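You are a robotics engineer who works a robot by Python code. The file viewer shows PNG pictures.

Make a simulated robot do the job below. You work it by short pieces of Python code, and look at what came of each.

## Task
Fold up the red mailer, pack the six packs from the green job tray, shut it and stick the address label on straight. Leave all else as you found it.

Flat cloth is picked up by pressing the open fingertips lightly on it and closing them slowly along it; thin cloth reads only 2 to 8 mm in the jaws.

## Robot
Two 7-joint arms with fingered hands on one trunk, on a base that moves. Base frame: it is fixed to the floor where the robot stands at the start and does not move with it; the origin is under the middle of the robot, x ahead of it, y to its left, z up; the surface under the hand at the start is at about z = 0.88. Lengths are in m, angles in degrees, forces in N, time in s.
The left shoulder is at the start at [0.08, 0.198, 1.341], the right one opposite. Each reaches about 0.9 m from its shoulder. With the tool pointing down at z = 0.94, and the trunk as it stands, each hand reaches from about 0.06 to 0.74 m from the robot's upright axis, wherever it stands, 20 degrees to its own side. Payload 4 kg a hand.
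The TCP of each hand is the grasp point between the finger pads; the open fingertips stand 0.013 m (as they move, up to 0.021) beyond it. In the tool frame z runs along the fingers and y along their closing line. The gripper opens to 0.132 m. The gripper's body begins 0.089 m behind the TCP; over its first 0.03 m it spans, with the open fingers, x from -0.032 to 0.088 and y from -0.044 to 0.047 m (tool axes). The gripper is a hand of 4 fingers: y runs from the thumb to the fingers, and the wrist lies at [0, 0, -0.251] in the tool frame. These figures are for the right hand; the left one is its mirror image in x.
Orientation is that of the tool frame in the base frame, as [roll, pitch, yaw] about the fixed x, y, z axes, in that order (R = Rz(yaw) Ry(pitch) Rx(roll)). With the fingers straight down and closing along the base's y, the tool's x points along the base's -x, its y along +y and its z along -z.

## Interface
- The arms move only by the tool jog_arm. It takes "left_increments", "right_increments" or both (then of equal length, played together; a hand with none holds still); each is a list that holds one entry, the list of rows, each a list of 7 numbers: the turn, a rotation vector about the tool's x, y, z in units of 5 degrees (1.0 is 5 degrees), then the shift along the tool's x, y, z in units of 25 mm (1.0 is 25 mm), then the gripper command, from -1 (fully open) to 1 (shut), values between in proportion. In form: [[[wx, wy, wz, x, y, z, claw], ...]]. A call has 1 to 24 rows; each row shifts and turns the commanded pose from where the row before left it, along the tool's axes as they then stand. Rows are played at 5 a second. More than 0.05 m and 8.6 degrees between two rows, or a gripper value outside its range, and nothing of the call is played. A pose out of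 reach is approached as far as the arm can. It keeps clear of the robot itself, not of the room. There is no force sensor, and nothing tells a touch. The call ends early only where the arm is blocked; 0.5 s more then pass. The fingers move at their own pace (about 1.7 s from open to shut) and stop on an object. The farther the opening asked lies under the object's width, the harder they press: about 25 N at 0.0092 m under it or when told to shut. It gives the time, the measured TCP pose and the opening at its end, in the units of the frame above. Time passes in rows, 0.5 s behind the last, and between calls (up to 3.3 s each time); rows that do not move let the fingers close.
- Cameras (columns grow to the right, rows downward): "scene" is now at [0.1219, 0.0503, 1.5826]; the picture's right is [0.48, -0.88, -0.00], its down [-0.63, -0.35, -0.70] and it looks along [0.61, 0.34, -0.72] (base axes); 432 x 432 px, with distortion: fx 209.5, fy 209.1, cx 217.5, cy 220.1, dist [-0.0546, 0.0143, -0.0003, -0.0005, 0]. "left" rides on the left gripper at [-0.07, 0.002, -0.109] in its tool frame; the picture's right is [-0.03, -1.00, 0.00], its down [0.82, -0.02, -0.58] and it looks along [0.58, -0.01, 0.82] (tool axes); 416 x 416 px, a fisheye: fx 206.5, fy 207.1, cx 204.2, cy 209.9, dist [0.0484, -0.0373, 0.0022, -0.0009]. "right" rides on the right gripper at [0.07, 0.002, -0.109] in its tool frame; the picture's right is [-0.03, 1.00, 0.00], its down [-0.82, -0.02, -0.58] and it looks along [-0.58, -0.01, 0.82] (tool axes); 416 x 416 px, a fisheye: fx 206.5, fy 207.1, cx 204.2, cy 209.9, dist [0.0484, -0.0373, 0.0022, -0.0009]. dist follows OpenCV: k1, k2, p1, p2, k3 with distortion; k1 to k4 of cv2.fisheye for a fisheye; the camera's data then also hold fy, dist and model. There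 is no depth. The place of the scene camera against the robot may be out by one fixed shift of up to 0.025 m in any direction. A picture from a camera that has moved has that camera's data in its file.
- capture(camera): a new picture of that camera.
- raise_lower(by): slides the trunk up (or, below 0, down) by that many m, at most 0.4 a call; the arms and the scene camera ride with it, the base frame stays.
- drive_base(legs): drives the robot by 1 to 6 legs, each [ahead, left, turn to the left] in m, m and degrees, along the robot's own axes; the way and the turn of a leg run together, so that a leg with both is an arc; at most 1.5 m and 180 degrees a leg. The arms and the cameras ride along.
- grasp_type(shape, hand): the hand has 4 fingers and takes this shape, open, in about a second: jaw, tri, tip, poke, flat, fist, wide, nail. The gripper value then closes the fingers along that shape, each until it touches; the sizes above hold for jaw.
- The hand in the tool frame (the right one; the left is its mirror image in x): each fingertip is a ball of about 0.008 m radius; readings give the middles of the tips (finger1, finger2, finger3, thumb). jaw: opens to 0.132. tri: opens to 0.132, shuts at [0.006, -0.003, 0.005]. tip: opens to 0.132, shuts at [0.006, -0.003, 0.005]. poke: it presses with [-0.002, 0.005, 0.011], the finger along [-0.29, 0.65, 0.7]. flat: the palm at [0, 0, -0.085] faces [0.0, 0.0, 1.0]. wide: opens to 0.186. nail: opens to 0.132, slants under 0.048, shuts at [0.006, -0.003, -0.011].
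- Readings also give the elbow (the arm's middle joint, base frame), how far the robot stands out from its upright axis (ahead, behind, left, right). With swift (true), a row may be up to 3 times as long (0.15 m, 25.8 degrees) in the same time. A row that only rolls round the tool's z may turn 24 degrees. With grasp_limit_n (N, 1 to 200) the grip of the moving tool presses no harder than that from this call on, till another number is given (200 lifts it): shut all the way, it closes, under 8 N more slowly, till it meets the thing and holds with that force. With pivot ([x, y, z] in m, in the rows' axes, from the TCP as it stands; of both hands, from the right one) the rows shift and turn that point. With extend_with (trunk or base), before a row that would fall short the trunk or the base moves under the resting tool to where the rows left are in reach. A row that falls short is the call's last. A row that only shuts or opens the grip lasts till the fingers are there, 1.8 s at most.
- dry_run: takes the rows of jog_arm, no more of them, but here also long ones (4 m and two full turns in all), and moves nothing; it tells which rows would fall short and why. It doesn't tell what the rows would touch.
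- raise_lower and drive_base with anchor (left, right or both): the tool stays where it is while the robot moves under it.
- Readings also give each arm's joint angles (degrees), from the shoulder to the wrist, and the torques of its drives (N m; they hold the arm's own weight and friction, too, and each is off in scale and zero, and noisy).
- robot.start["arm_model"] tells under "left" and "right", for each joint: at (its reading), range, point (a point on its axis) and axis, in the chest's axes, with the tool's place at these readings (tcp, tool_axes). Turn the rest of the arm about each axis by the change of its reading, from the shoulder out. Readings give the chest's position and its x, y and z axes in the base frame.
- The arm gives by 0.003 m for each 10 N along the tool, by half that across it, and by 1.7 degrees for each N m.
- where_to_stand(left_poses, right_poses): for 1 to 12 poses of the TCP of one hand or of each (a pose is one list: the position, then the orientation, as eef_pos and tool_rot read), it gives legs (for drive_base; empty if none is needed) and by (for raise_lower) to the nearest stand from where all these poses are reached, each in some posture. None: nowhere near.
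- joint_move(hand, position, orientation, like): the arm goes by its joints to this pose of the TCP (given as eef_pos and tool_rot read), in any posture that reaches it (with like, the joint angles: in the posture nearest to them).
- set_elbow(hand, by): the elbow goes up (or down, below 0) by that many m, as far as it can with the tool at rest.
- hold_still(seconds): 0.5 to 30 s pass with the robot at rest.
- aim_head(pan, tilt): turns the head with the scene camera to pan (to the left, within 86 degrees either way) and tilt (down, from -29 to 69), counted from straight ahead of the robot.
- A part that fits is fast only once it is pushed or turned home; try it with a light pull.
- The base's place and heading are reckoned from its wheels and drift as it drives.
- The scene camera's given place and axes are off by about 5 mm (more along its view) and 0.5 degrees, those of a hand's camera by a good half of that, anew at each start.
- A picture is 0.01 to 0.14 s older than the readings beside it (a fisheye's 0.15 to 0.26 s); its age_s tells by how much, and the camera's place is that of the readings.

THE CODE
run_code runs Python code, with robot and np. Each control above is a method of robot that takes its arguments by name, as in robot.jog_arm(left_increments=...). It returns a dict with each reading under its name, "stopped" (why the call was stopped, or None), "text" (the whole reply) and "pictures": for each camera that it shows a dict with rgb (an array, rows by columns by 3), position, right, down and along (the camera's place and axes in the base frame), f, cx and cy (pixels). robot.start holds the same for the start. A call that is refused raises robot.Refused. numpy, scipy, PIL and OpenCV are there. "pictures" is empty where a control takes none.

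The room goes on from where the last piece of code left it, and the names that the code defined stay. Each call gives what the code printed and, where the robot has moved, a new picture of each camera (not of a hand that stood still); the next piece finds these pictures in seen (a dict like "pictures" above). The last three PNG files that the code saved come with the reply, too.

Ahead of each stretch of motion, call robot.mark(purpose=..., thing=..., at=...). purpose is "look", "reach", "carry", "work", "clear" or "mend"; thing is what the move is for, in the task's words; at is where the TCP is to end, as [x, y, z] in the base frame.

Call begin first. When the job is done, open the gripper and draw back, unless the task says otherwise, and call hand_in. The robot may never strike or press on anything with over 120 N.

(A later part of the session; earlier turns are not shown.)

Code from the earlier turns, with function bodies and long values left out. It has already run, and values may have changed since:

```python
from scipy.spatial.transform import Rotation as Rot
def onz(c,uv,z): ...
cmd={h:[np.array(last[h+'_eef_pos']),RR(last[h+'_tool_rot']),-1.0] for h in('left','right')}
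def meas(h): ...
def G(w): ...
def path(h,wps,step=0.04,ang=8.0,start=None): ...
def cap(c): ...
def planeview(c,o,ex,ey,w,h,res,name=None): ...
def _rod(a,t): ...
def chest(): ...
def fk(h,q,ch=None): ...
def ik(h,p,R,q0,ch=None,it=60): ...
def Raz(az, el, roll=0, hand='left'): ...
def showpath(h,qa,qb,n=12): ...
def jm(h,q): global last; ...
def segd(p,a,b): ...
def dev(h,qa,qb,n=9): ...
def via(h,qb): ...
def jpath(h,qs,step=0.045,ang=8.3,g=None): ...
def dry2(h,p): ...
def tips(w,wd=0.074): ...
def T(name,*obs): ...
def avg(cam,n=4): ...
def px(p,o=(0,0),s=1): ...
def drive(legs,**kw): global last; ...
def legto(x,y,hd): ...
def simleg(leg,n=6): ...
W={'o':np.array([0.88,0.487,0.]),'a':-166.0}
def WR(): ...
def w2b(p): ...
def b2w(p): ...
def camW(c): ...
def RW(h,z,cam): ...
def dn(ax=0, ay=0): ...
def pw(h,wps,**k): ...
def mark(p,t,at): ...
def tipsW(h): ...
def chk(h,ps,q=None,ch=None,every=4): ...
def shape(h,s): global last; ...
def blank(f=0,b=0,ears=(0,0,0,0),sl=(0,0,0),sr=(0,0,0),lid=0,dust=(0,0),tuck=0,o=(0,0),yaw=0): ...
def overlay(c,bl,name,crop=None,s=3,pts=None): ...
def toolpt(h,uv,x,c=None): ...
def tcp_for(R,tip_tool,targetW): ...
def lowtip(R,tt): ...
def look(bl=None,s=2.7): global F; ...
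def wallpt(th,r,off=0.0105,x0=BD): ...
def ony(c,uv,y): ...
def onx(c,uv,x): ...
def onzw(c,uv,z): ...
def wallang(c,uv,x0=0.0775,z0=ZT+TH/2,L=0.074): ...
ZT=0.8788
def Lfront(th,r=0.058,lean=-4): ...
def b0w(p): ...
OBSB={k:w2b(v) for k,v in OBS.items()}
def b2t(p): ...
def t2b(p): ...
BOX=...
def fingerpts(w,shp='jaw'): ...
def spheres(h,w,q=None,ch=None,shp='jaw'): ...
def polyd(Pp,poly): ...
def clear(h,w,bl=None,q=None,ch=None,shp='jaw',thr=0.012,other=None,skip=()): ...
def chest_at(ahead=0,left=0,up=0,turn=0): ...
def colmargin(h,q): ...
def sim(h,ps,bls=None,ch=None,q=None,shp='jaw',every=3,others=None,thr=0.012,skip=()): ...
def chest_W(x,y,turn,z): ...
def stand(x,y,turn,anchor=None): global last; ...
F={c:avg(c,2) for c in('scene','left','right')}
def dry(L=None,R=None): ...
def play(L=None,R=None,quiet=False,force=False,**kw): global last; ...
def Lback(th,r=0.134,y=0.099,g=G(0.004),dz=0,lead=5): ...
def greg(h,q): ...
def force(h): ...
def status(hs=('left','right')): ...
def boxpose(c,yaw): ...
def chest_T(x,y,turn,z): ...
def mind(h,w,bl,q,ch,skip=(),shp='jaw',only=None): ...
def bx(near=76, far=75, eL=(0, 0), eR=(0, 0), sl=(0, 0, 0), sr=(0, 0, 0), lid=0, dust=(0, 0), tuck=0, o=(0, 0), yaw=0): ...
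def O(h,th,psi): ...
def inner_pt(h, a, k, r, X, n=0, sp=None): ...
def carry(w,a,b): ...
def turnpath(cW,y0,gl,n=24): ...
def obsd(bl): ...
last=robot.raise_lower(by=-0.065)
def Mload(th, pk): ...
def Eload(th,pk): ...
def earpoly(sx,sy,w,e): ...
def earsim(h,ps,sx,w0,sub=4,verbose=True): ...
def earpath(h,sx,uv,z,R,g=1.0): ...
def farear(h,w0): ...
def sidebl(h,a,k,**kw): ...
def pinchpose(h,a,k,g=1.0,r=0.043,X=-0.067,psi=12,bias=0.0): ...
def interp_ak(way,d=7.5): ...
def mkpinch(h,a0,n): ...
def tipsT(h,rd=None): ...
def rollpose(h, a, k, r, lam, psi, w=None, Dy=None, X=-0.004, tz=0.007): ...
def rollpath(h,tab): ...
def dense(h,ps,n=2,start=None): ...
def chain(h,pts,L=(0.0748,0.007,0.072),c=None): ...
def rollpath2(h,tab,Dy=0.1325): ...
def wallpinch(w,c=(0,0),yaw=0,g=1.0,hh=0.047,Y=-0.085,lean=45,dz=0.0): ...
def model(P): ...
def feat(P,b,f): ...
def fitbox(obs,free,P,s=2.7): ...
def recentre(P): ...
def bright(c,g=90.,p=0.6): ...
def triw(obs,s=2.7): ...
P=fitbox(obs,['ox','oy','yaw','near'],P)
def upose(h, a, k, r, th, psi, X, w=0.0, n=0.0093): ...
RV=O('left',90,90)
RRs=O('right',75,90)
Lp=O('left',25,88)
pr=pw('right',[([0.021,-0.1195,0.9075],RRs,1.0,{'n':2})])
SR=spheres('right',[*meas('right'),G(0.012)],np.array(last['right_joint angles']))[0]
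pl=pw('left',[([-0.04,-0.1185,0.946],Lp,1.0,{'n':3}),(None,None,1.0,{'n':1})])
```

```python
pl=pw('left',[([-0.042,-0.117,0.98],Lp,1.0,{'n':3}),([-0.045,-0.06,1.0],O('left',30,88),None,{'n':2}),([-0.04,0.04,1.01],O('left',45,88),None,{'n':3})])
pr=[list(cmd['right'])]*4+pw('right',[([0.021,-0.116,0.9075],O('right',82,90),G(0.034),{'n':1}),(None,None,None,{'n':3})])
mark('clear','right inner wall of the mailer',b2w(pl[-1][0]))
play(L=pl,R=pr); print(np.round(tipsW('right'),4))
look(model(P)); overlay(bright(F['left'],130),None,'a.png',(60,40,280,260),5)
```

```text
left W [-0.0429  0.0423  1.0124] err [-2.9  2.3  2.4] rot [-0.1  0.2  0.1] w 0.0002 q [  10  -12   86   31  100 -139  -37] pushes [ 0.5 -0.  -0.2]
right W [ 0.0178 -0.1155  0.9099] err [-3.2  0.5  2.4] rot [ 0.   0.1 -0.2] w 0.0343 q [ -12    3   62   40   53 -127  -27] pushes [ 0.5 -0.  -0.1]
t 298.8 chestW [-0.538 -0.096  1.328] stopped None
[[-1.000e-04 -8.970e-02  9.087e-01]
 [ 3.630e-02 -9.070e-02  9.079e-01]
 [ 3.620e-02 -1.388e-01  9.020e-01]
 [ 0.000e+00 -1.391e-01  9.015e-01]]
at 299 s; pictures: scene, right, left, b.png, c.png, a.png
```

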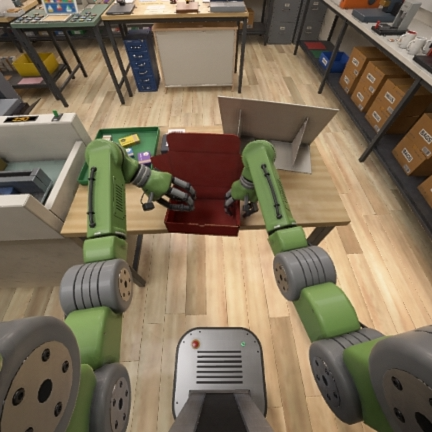

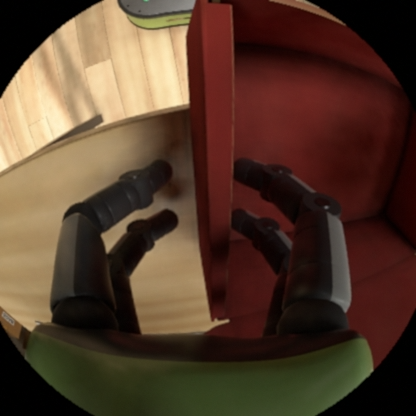

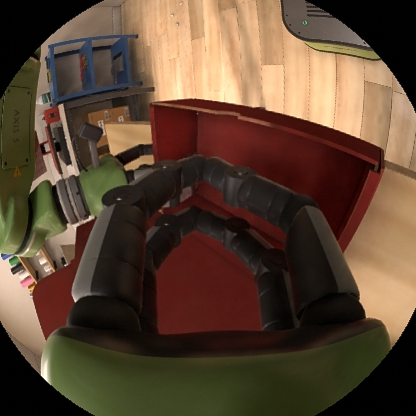

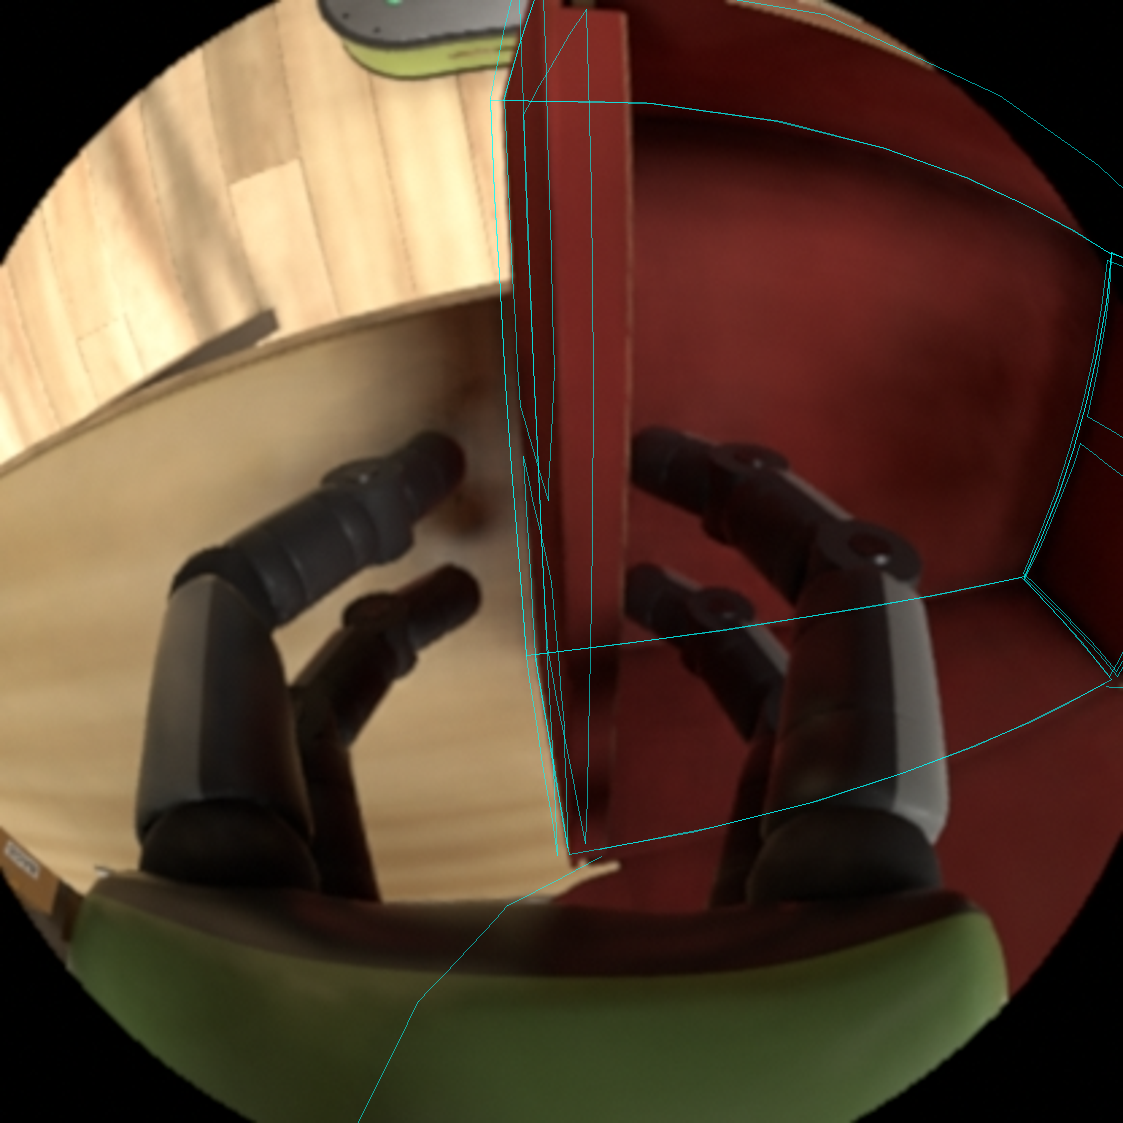

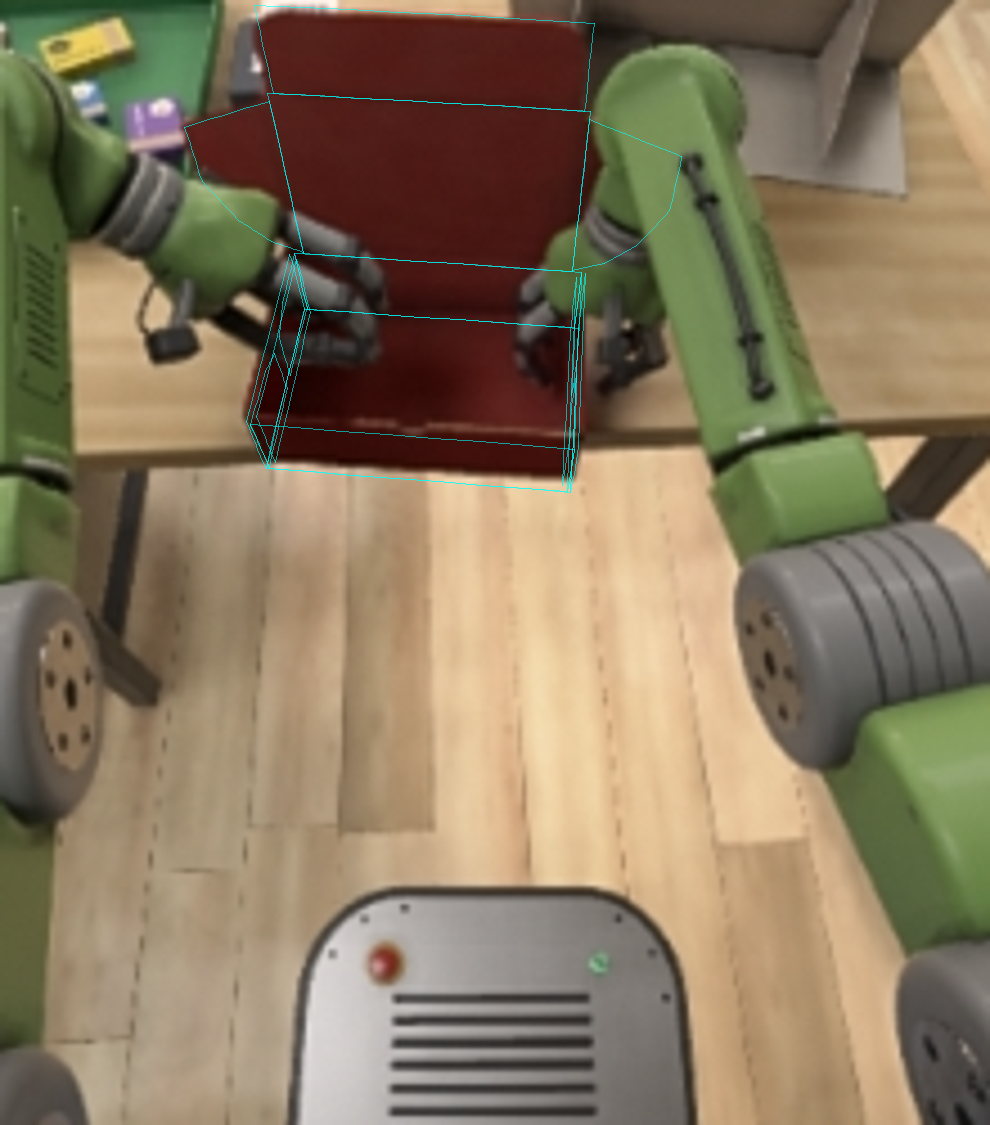

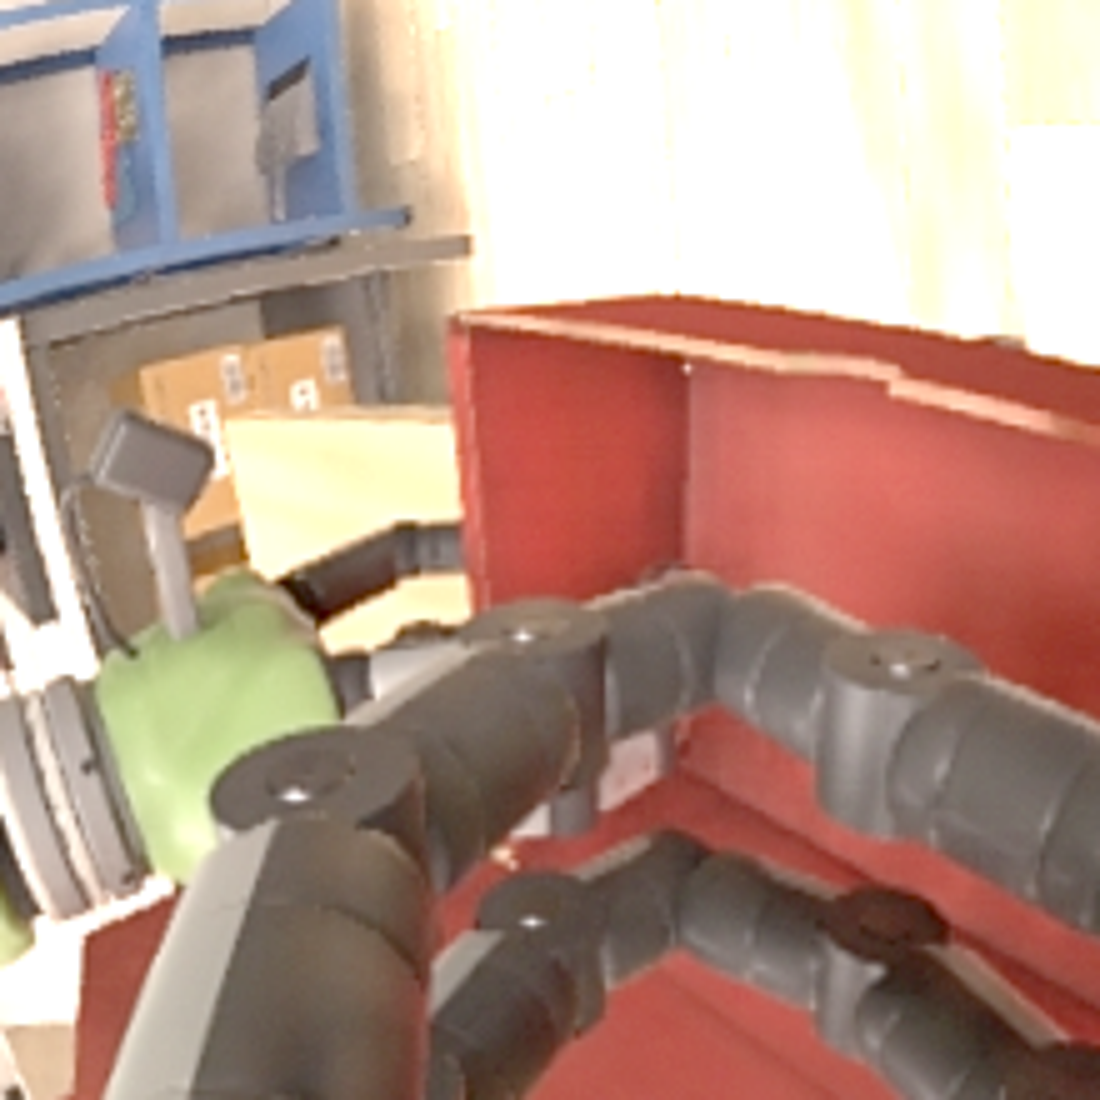

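```python
print(BOX, {k:np.round(b2t(v),3).tolist() for k,v in OBSB.items()})
pk0=dict(yellow=(0.607,0.031),white=(0.635,-0.085),blue=(0.697,0.056),purple=(0.718,0.153),brown=(0.795,0.071),pink=(0.774,-0.035))
for k,v in pk0.items(): print(k,np.round(b2t([*v,0.9]),3))
print('box',np.round(b2t(w2b([0,0,ZT])),3),np.round(b2t(w2b([0.1,0,ZT])),3),'robot',np.round(b2t([*last['robot x, y, heading'][:2],0]),3),last['robot x, y, heading'],W)
print(robot.start['arm_model']['left'])
```

```text
{'table': ((-0.131, 0.5), (-0.49, 0.57), (0.85, 0.8788)), 'disp': ((0.208, 0.325), (0.095, 0.22), (0.87, 0.955)), 'tray': ((0.1, 0.47), (0.262, 0.575), (0.87, 0.915))} {'card': [[0.414, -0.052, 0.878], [0.316, -0.481, 0.878], [0.16, -0.445, 1.15], [0.258, -0.016, 1.15]], 'rib1': [[0.394, -0.139, 0.88], [0.213, -0.098, 0.88], [0.291, -0.116, 1.06]], 'rib2': [[0.336, -0.393, 0.88], [0.155, -0.352, 0.88], [0.233, -0.369, 1.06]]}
yellow [0.368 0.384 0.9  ]
white [0.367 0.503 0.9  ]
blue [0.275 0.379 0.9  ]
purple [0.232 0.289 0.9  ]
brown [0.176 0.387 0.9  ]
pink [0.22  0.485 0.9  ]
box [-0.081  0.028  0.879] [0.019 0.017 0.879] robot [-0.634 -0.011  0.   ] [1.4955, 0.639, -168.5] {'o': array([0.96486319, 0.47792466, 0.        ]), 'a': np.float64(-173.46227485346162)}
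{'at': [37.49, -39.1, 88.04, 69.17, 105.87, 163.87, 158.34], 'range': [[-107.0, 107.0], [-66.0, 124.0], [-26.0, 95.0], [2.0, 147.0], [-164.0, 164.0], [-164.0, 164.0], [-172.0, 172.0]], 'point': [[0.0765, 0.1959, 0.1006], [0.0767, 0.196, 0.0005], [-0.007, 0.1317, -0.1301], [0.1125, 0.2233, -0.2128], [0.1942, 0.286, -0.1983], [0.3392, 0.3973, -0.1001], [0.3395, 0.3974, -0.17]], 'axis': [[-0.0024, -0.0011, 1.0], [0.6086, -0.7935, 0.0006], [0.6086, -0.7935, 0.0006], [0.6086, -0.7935, 0.0006], [-0.6987, -0.5363, -0.4736], [-0.8068, -0.3201, 0.4966], [-0.0039, -0.0013, 1.0]], 'slides': [False, False, False, False, False, False, False], 'tcp': [0.3402, 0.3976, -0.3514], 'tool_axes': [[-1.0, 0.0001, -0.0039], [0.0001, 1.0, 0.0013], [0.0039, 0.0013, -1.0]], 'A': array([[-2.39999164e-03, -1.09999617e-03,  9.99996515e-01],
       [ 6.08588872e-01, -7.93485491e-01,  5.99989029e-04],
       [ 6.08588872e-01, -7.93485491e-01,  5.99989029e-04],
       [ 6.08588872e-01, -7.93485491e-01,  5.99989029e-04],
       [-6.98666346e-01, -5.36274168e-01, -4.73577188e-01],
       [-8.06799270e-01, -3.20099710e-01,  4.96599551e-01],
       [-3.89996705e-03, -1.29998902e-03,  9.99991550e-01]]), 'P': array([[ 0.0765,  0.1959,  0.1006],
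       [ 0.0767,  0.196 ,  0.0005],
       [-0.007 ,  0.1317, -0.1301],
       [ 0.1125,  0.2233, -0.2128],
       [ 0.1942,  0.286 , -0.1983],
       [ 0.3392,  0.3973, -0.1001],
       [ 0.3395,  0.3974, -0.17  ]]), 'q0': array([ 37.49, -39.1 ,  88.04,  69.17, 105.87, 163.87, 158.34]), 'rg': array([[-107.,  107.],
       [ -66.,  124.],
       [ -26.,   95.],
       [   2.,  147.],
       [-164.,  164.],
       [-164.,  164.],
       [-172.,  172.]]), 'R0': array([[-9.99992390e-01,  9.74641867e-05,  3.90003203e-03],
       [ 1.02534122e-04,  9.99999150e-01,  1.29979401e-03],
       [-3.89990203e-03,  1.30018401e-03, -9.99991550e-01]])}
at 299 s; pictures: none, as the robot has not moved
```

```python
P.update(ox=0.001,oy=0.0035,near=90,far=89); recentre(P)
Wold=dict(W)
pr=pw('right',[([0.018,-0.1195,0.912],O('right',90,90),G(0.008),{'n':2}),(None,None,1.0,{'n':1}),(None,None,1.0,{'n':1})])
W['o']=t2b([-0.015,0.04,0])*[1,1,0]; W['a']=-167.1
pr+=path('right',[(w2b([0.018,-0.1195,0.911]),O('right',90,90),1.0,{'n':7})],start=pr[-1])
x0,y0,h0=last['robot x, y, heading']; Rr=Rot.from_euler('z',h0,degrees=True)
def rb(p): return Rr.apply(p)+[x0,y0,0]
def rdown(h,az=0):  # vertical, camera toward the robot, turned by az, in the robot's present frame
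    return Rot.from_euler('z',last['robot x, y, heading'][2]-W['a']+az,degrees=True)*O(h,90,90)
pl=path('left',[(rb([0.50,0.22,1.04]),O('left',62,88),0.3,{'n':4}),(rb([0.44,0.44,1.07]),rdown('left',20),G(0.11),{'n':7})])
sim('right',pr,None,every=5,thr=0.004); sim('left',pl,None,every=5)
mark('carry','the red mailer',b2w(pr[-1][0]))
play(L=pl,R=pr,grasp_limit_n=200)
look(model(P))
```

```text
r 0 [-0.059 -0.13   0.91 ] [ -13    6   60   38   50 -128  -25]   
r 5 [-0.037 -0.127  0.912] [ -15   14   54   34   45 -127  -27]   
r 10 [ 0.018 -0.119  0.911] [ -15   34   36   26   40 -118  -37]   
l 0 [-0.104  0.063  1.017] [  12  -13   88   30   99 -143  -35]   
l 4 [-0.121  0.189  1.044] [  21  -14   95   34  101 -164  -20] SHORT 0.003 0.5  
l 5 [-0.129  0.22   1.049] [  24  -15   95   36   97 -164  -21] SHORT 0.009 1.9  
l 6 [-0.137  0.252  1.053] [  26  -14   95   37   93 -164  -23] SHORT 0.014 2.9  
l 7 [-0.145  0.283  1.057] [  28  -14   95   37   89 -164  -25] SHORT 0.017 3.4  
l 8 [-0.153  0.315  1.061] [  30  -12   95   36   84 -164  -26] SHORT 0.018 3.3  
l 9 [-0.16   0.347  1.066] [  32  -10   95   35   79 -164  -28] SHORT 0.017 2.8  
l 10 [-0.168  0.378  1.07 ] [  34   -7   95   32   74 -164  -30] SHORT 0.013 1.9  
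DRY left left hand would fall short: row 5, 6, 7, 8 (row 5: joint 3, 6 at its end (1 is at the shoulder); short by 0.006 m and 1.0 degrees; the last pose is in reach with the trunk moved by 0.05 m; with extend_with the robot looks for a place from which the rows are in reach)
not played
at 299 s; pictures: scene, a.png, b.png, c.png
```

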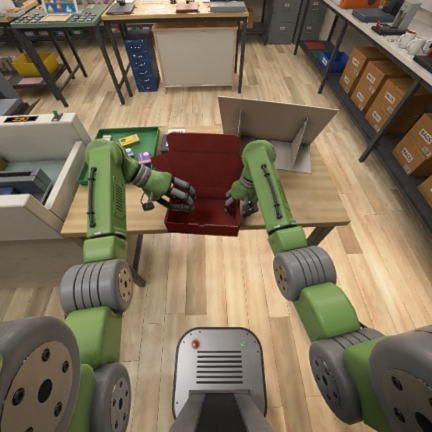

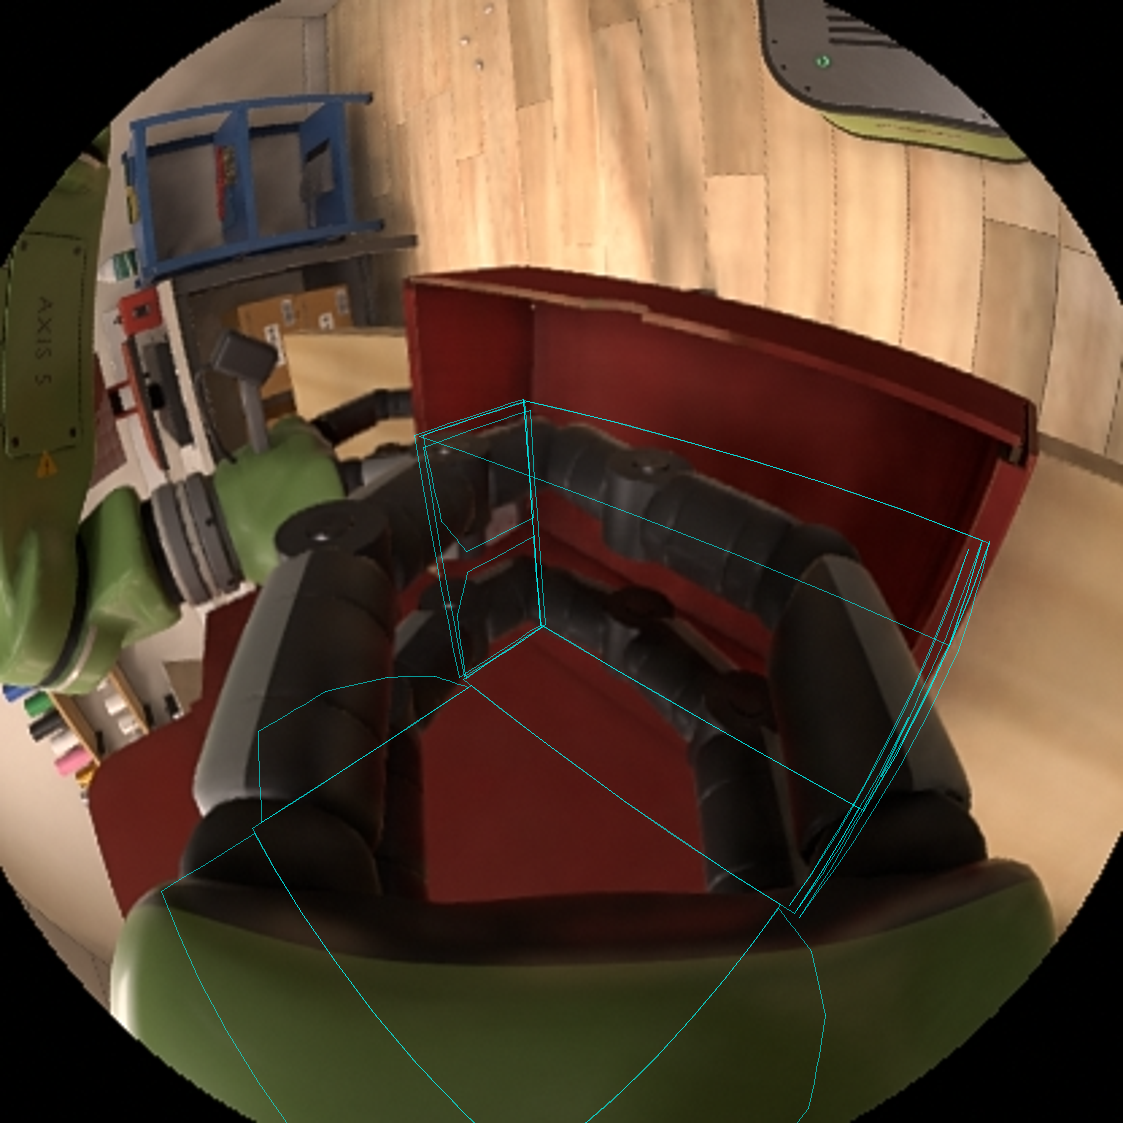

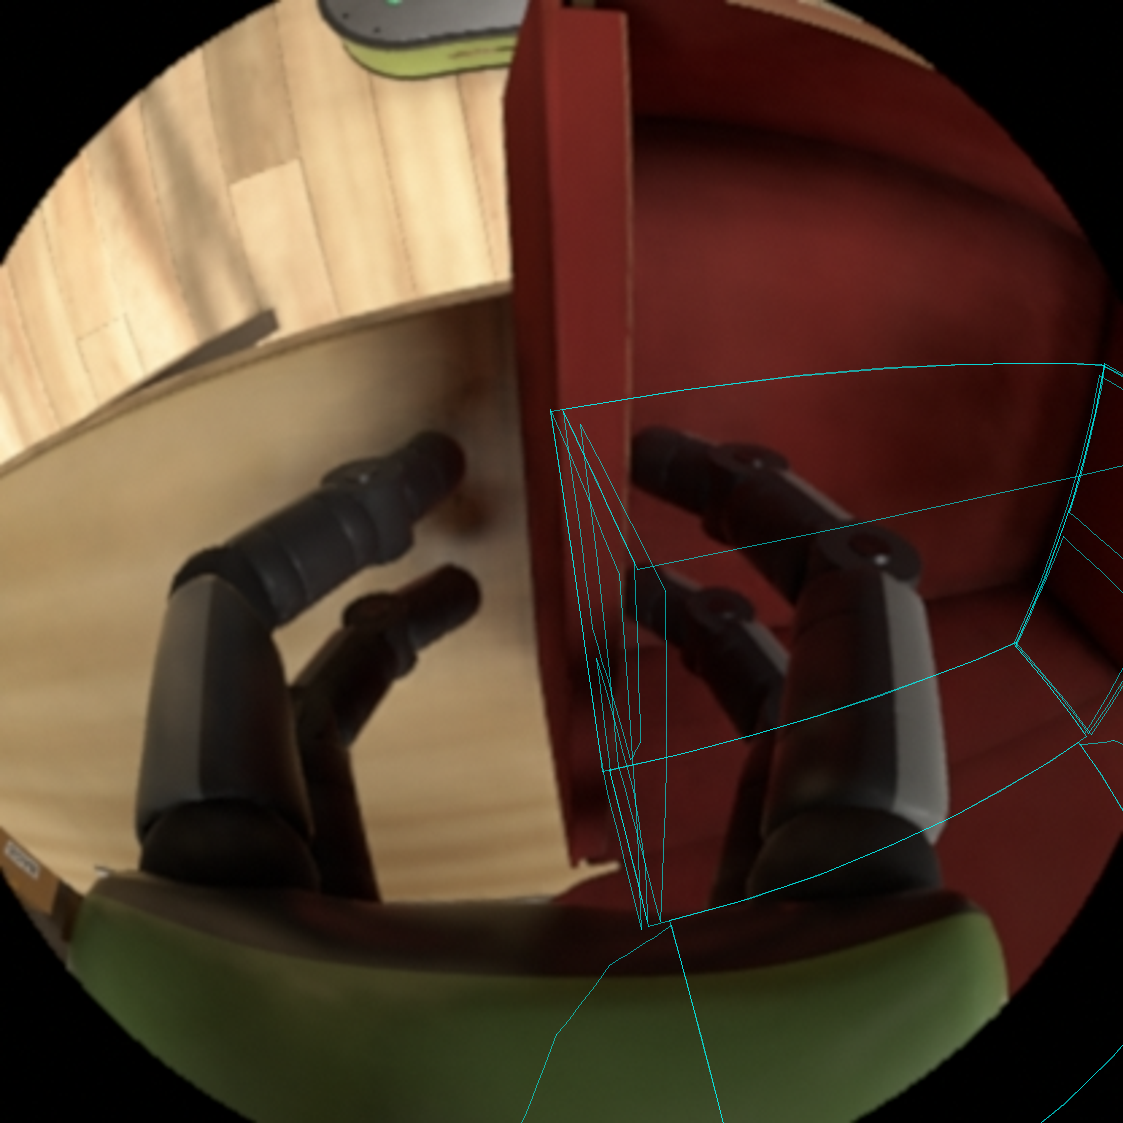

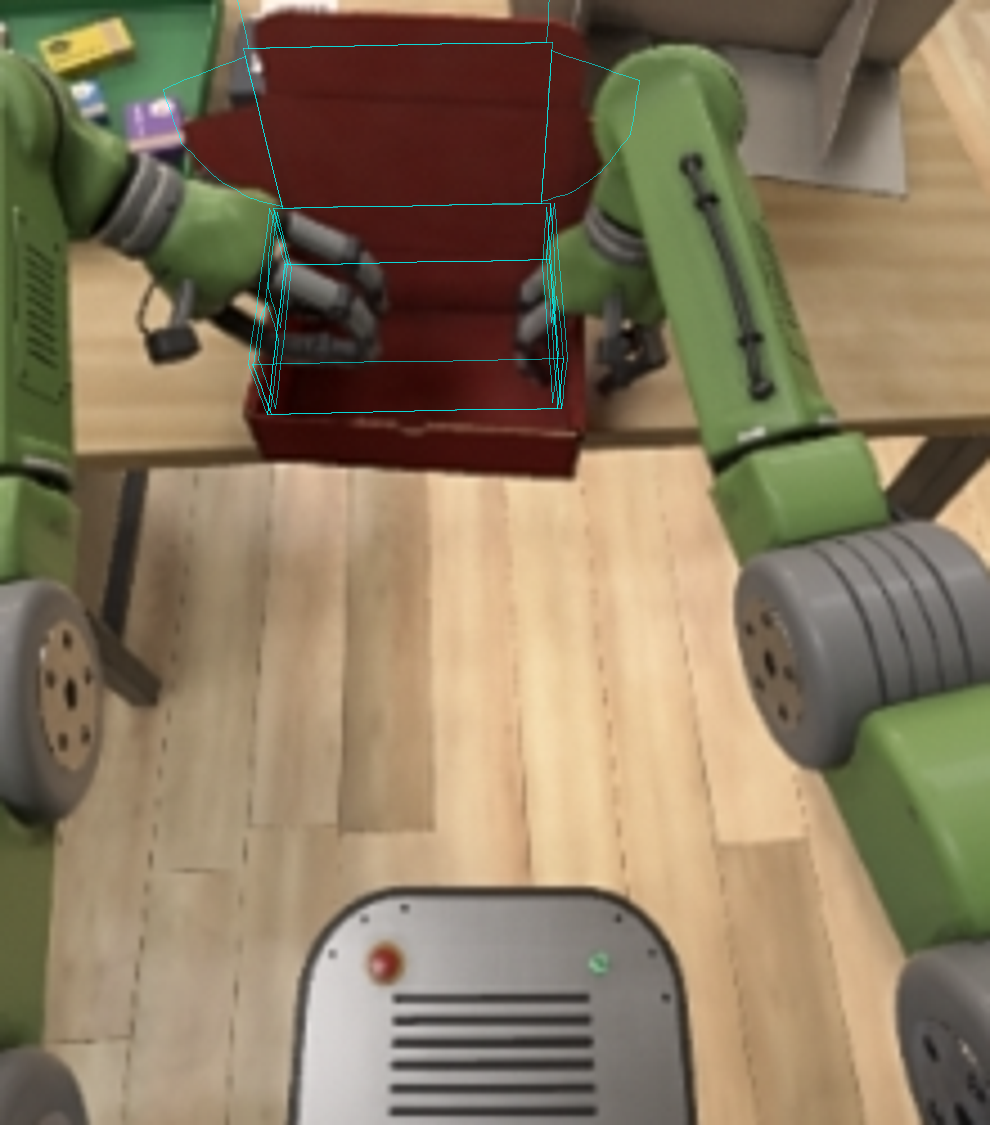

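```python
def TW(p): return b2w(t2b(p))
def V(h,az): return Rot.from_euler('z',az,degrees=True)*O(h,90,90)
pts=[(0.368,0.503,0.895),(0.368,0.503,0.96),(0.368,0.384,0.895),(0.232,0.289,0.895),(0.176,0.387,0.97),(0.05,0.35,0.99),(-0.015,0.25,0.995),(-0.005,0.106,0.995),(-0.005,-0.026,0.995),(-0.005,-0.026,0.895),(-0.005,0.106,0.895)]
qs=np.array([20,10,60,40,50,-130,-30.])
res=[]
for hd in(0,-20,-35):
  for sx,sy in((-0.19,0.36),(-0.21,0.40),(-0.17,0.33)):
    o=Rot.from_euler('z',hd,degrees=True).apply([0.0765,0.196,0]); x,y=sx-o[0],sy-o[1]
    for z in(1.33,1.37,1.41):
        ch=chest_T(x,y,hd,z); q=qs.copy(); out=[]
        for p in pts:
            q,e,a=ik('left',t2b(p),V('left',0),q,ch,it=120); out.append((e+a*0.0035,q.copy(),colmargin('left',q)))
        print(hd,np.round([x,y],3),z,'err',[int(o[0]*1000) for o in out],'q1min %d q2min %d q6min %d col %.3f'%(min(o[1][0] for o in out),min(o[1][1] for o in out),min(o[1][5] for o in out),min(o[2] for o in out)))
```

```text
0 [-0.266  0.164] 1.33 err [0, 0, 0, 0, 0, 1, 24, 3, 0, 0, 0] q1min -64 q2min -66 q6min -164 col 0.017
0 [-0.266  0.164] 1.37 err [0, 0, 0, 0, 0, 0, 0, 0, 0, 0, 0] q1min -64 q2min -65 q6min -157 col 0.018
0 [-0.266  0.164] 1.41 err [0, 0, 0, 0, 0, 0, 0, 0, 0, 0, 0] q1min -64 q2min -65 q6min -140 col 0.023
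0 [-0.286  0.204] 1.33 err [0, 0, 0, 0, 0, 0, 1, 0, 0, 0, 0] q1min -64 q2min -66 q6min -164 col 0.031
0 [-0.286  0.204] 1.37 err [0, 0, 0, 0, 0, 0, 0, 0, 0, 0, 0] q1min -64 q2min -65 q6min -148 col 0.031
0 [-0.286  0.204] 1.41 err [0, 0, 0, 0, 0, 0, 0, 0, 0, 0, 0] q1min -64 q2min -64 q6min -134 col 0.031
0 [-0.246  0.134] 1.33 err [0, 0, 0, 0, 0, 13, 32, 4, 0, 0, 0] q1min -65 q2min -66 q6min -164 col 0.008
0 [-0.246  0.134] 1.37 err [0, 0, 0, 0, 0, 0, 0, 0, 0, 0, 0] q1min -65 q2min -65 q6min -163 col 0.009
0 [-0.246  0.134] 1.41 err [0, 0, 0, 0, 0, 0, 0, 0, 0, 0, 0] q1min -65 q2min -65 q6min -144 col 0.009
-20 [-0.329  0.202] 1.33 err [0, 0, 0, 0, 0, 1, 24, 3, 0, 0, 0] q1min -44 q2min -66 q6min -164 col 0.000
-20 [-0.329  0.202] 1.37 err [0, 0, 0, 0, 0, 0, 0, 0, 0, 0, 0] q1min -44 q2min -65 q6min -157 col 0.000
-20 [-0.329  0.202] 1.41 err [0, 0, 0, 0, 0, 0, 0, 0, 0, 0, 0] q1min -44 q2min -65 q6min -140 col 0.000
-20 [-0.349  0.242] 1.33 err [0, 0, 0, 0, 0, 0, 1, 0, 0, 0, 0] q1min -44 q2min -66 q6min -164 col 0.000
-20 [-0.349  0.242] 1.37 err [0, 0, 0, 0, 0, 0, 0, 0, 0, 0, 0] q1min -44 q2min -65 q6min -148 col 0.000
-20 [-0.349  0.242] 1.41 err [0, 0, 0, 0, 0, 0, 0, 0, 0, 0, 0] q1min -44 q2min -64 q6min -134 col 0.000
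-20 [-0.309  0.172] 1.33 err [0, 0, 0, 0, 0, 14, 33, 4, 0, 0, 0] q1min -45 q2min -66 q6min -164 col 0.000
-20 [-0.309  0.172] 1.37 err [0, 0, 0, 0, 0, 0, 0, 0, 0, 0, 0] q1min -45 q2min -65 q6min -163 col 0.000
-20 [-0.309  0.172] 1.41 err [0, 0, 0, 0, 0, 0, 0, 0, 0, 0, 0] q1min -45 q2min -65 q6min -144 col 0.000
-35 [-0.365  0.243] 1.33 err [0, 0, 0, 0, 0, 1, 24, 3, 0, 0, 0] q1min -29 q2min -66 q6min -164 col 0.000
-35 [-0.365  0.243] 1.37 err [0, 0, 0, 0, 0, 0, 0, 0, 0, 0, 0] q1min -29 q2min -65 q6min -157 col 0.000
-35 [-0.365  0.243] 1.41 err [0, 0, 0, 0, 0, 0, 0, 0, 0, 0, 0] q1min -29 q2min -65 q6min -140 col 0.000
-35 [-0.385  0.283] 1.33 err [0, 0, 0, 0, 0, 0, 1, 0, 0, 0, 0] q1min -29 q2min -66 q6min -164 col 0.000
-35 [-0.385  0.283] 1.37 err [0, 0, 0, 0, 0, 0, 0, 0, 0, 0, 0] q1min -29 q2min -65 q6min -148 col 0.000
-35 [-0.385  0.283] 1.41 err [0, 0, 0, 0, 0, 0, 0, 0, 0, 0, 0] q1min -29 q2min -64 q6min -134 col 0.000
-35 [-0.345  0.213] 1.33 err [0, 0, 0, 0, 0, 13, 33, 4, 0, 0, 0] q1min -30 q2min -66 q6min -164 col 0.000
-35 [-0.345  0.213] 1.37 err [0, 0, 0, 0, 0, 0, 0, 0, 0, 0, 0] q1min -30 q2min -65 q6min -163 col 0.000
-35 [-0.345  0.213] 1.41 err [0, 0, 0, 0, 0, 0, 0, 0, 0, 0, 0] q1min -30 q2min -65 q6min -144 col 0.000
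at 299 s; pictures: none, as the robot has not moved
```

```python
c=avg('scene',4)
overlay(c,None,'a.png',(0,90,220,330),4.6)
for uv in((143,284),(278,280)): print(np.round(b2t(onz(c,uv,0.0)),3))
for uv,z in(((62,233),ZT),((75,200),1.0),((0,215),1.0)): print(np.round(b2t(onz(c,uv,z)),3))
print([l for l in last['text'].split('\n') if 'stands' in l or 'trunk' in l])
```

```text
[-0.091  0.531  0.   ]
[-0.085 -0.472  0.   ]
[-0.137  0.562  0.879]
[-0.078  0.461  1.   ]
[-0.132  0.696  1.   ]
['trunk travel left (down, up): [-0.742, 0.098]', 'stands out: [0.613, 0.275, 0.33, 0.277]']
at 299 s; pictures: a.png
```

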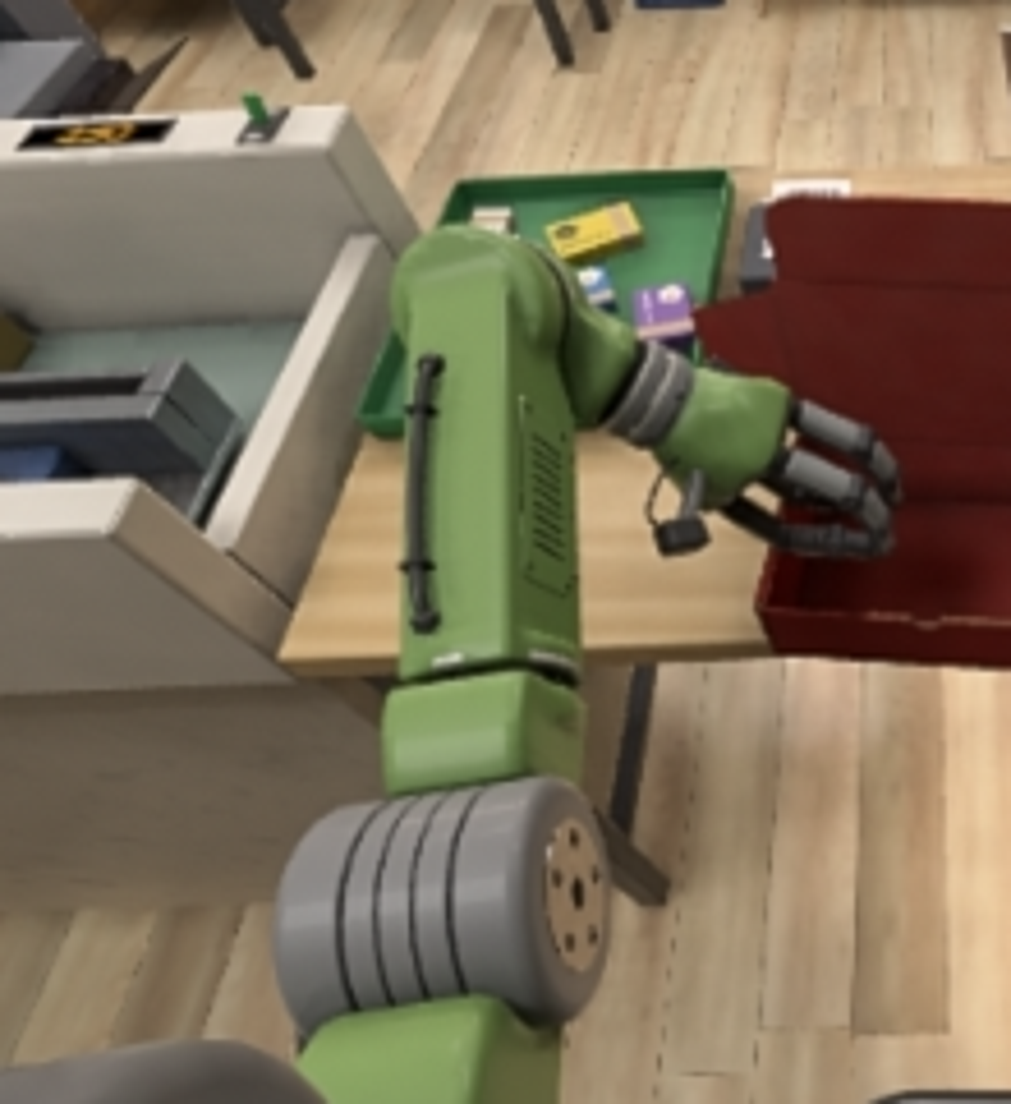

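```python
W.update(Wold)
pr=pw('right',[([0.012,-0.1195,0.912],O('right',90,90),G(0.008),{'n':2}),(None,None,1.0,{'n':1}),(None,None,1.0,{'n':1})])
W['o']=t2b([0.005,0.04,0])*[1,1,0]; W['a']=-167.1
pr+=path('right',[(w2b([0.012,-0.1195,0.911]),O('right',90,90),1.0,{'n':8})],start=pr[-1])
pl=path('left',[(rb([0.52,0.2,1.01]),O('left',62,88),0.3,{'n':4}),(rb([0.49,0.27,1.0]),V('left',0),G(0.11),{'n':4})])
sim('right',pr,None,every=5,thr=0.004); sim('left',pl,None,every=5)
mark('carry','the red mailer',b2w(pr[-1][0]))
play(L=pl,R=pr,grasp_limit_n=200)
look(model(P))
```

```text
r 0 [-0.082 -0.129  0.91 ] [ -14    5   61   38   50 -128  -25]   
r 5 [-0.061 -0.127  0.912] [ -15   13   55   34   45 -128  -26]   
r 10 [-0.    -0.121  0.911] [ -14   35   35   26   40 -118  -37]   
r 11 [ 0.012 -0.119  0.911] [ -14   40   30   24   38 -115  -39]   
l 0 [-0.119  0.058  1.01 ] [  11  -12   86   31   97 -141  -36]   
l 5 [-0.128  0.172  1.005] [  13  -14   91   37   79 -152  -32]   
l 7 [-0.142  0.207  1.   ] [  10  -18   90   43   67 -156  -32]   
left W [-0.1428  0.2096  1.0009] err [-0.3  2.4  0.9] rot [ 0.1 -0.2  0.1] w 0.1112 q [  10  -19   92   43   66 -154  -33] pushes [ 0.5  0.4 -0.1]
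right W [ 0.01   -0.1181  0.9119] err [-2.   1.4  0.9] rot [-0.1 -0.   0.2] w 0.014 q [ -14   38   33   24   39 -116  -39] pushes [-0.  -0.2  0.4]
t 301.8 chestW [-0.63  -0.047  1.329] stopped None
at 302 s; pictures: scene, right, left, a.png, b.png, c.png
```

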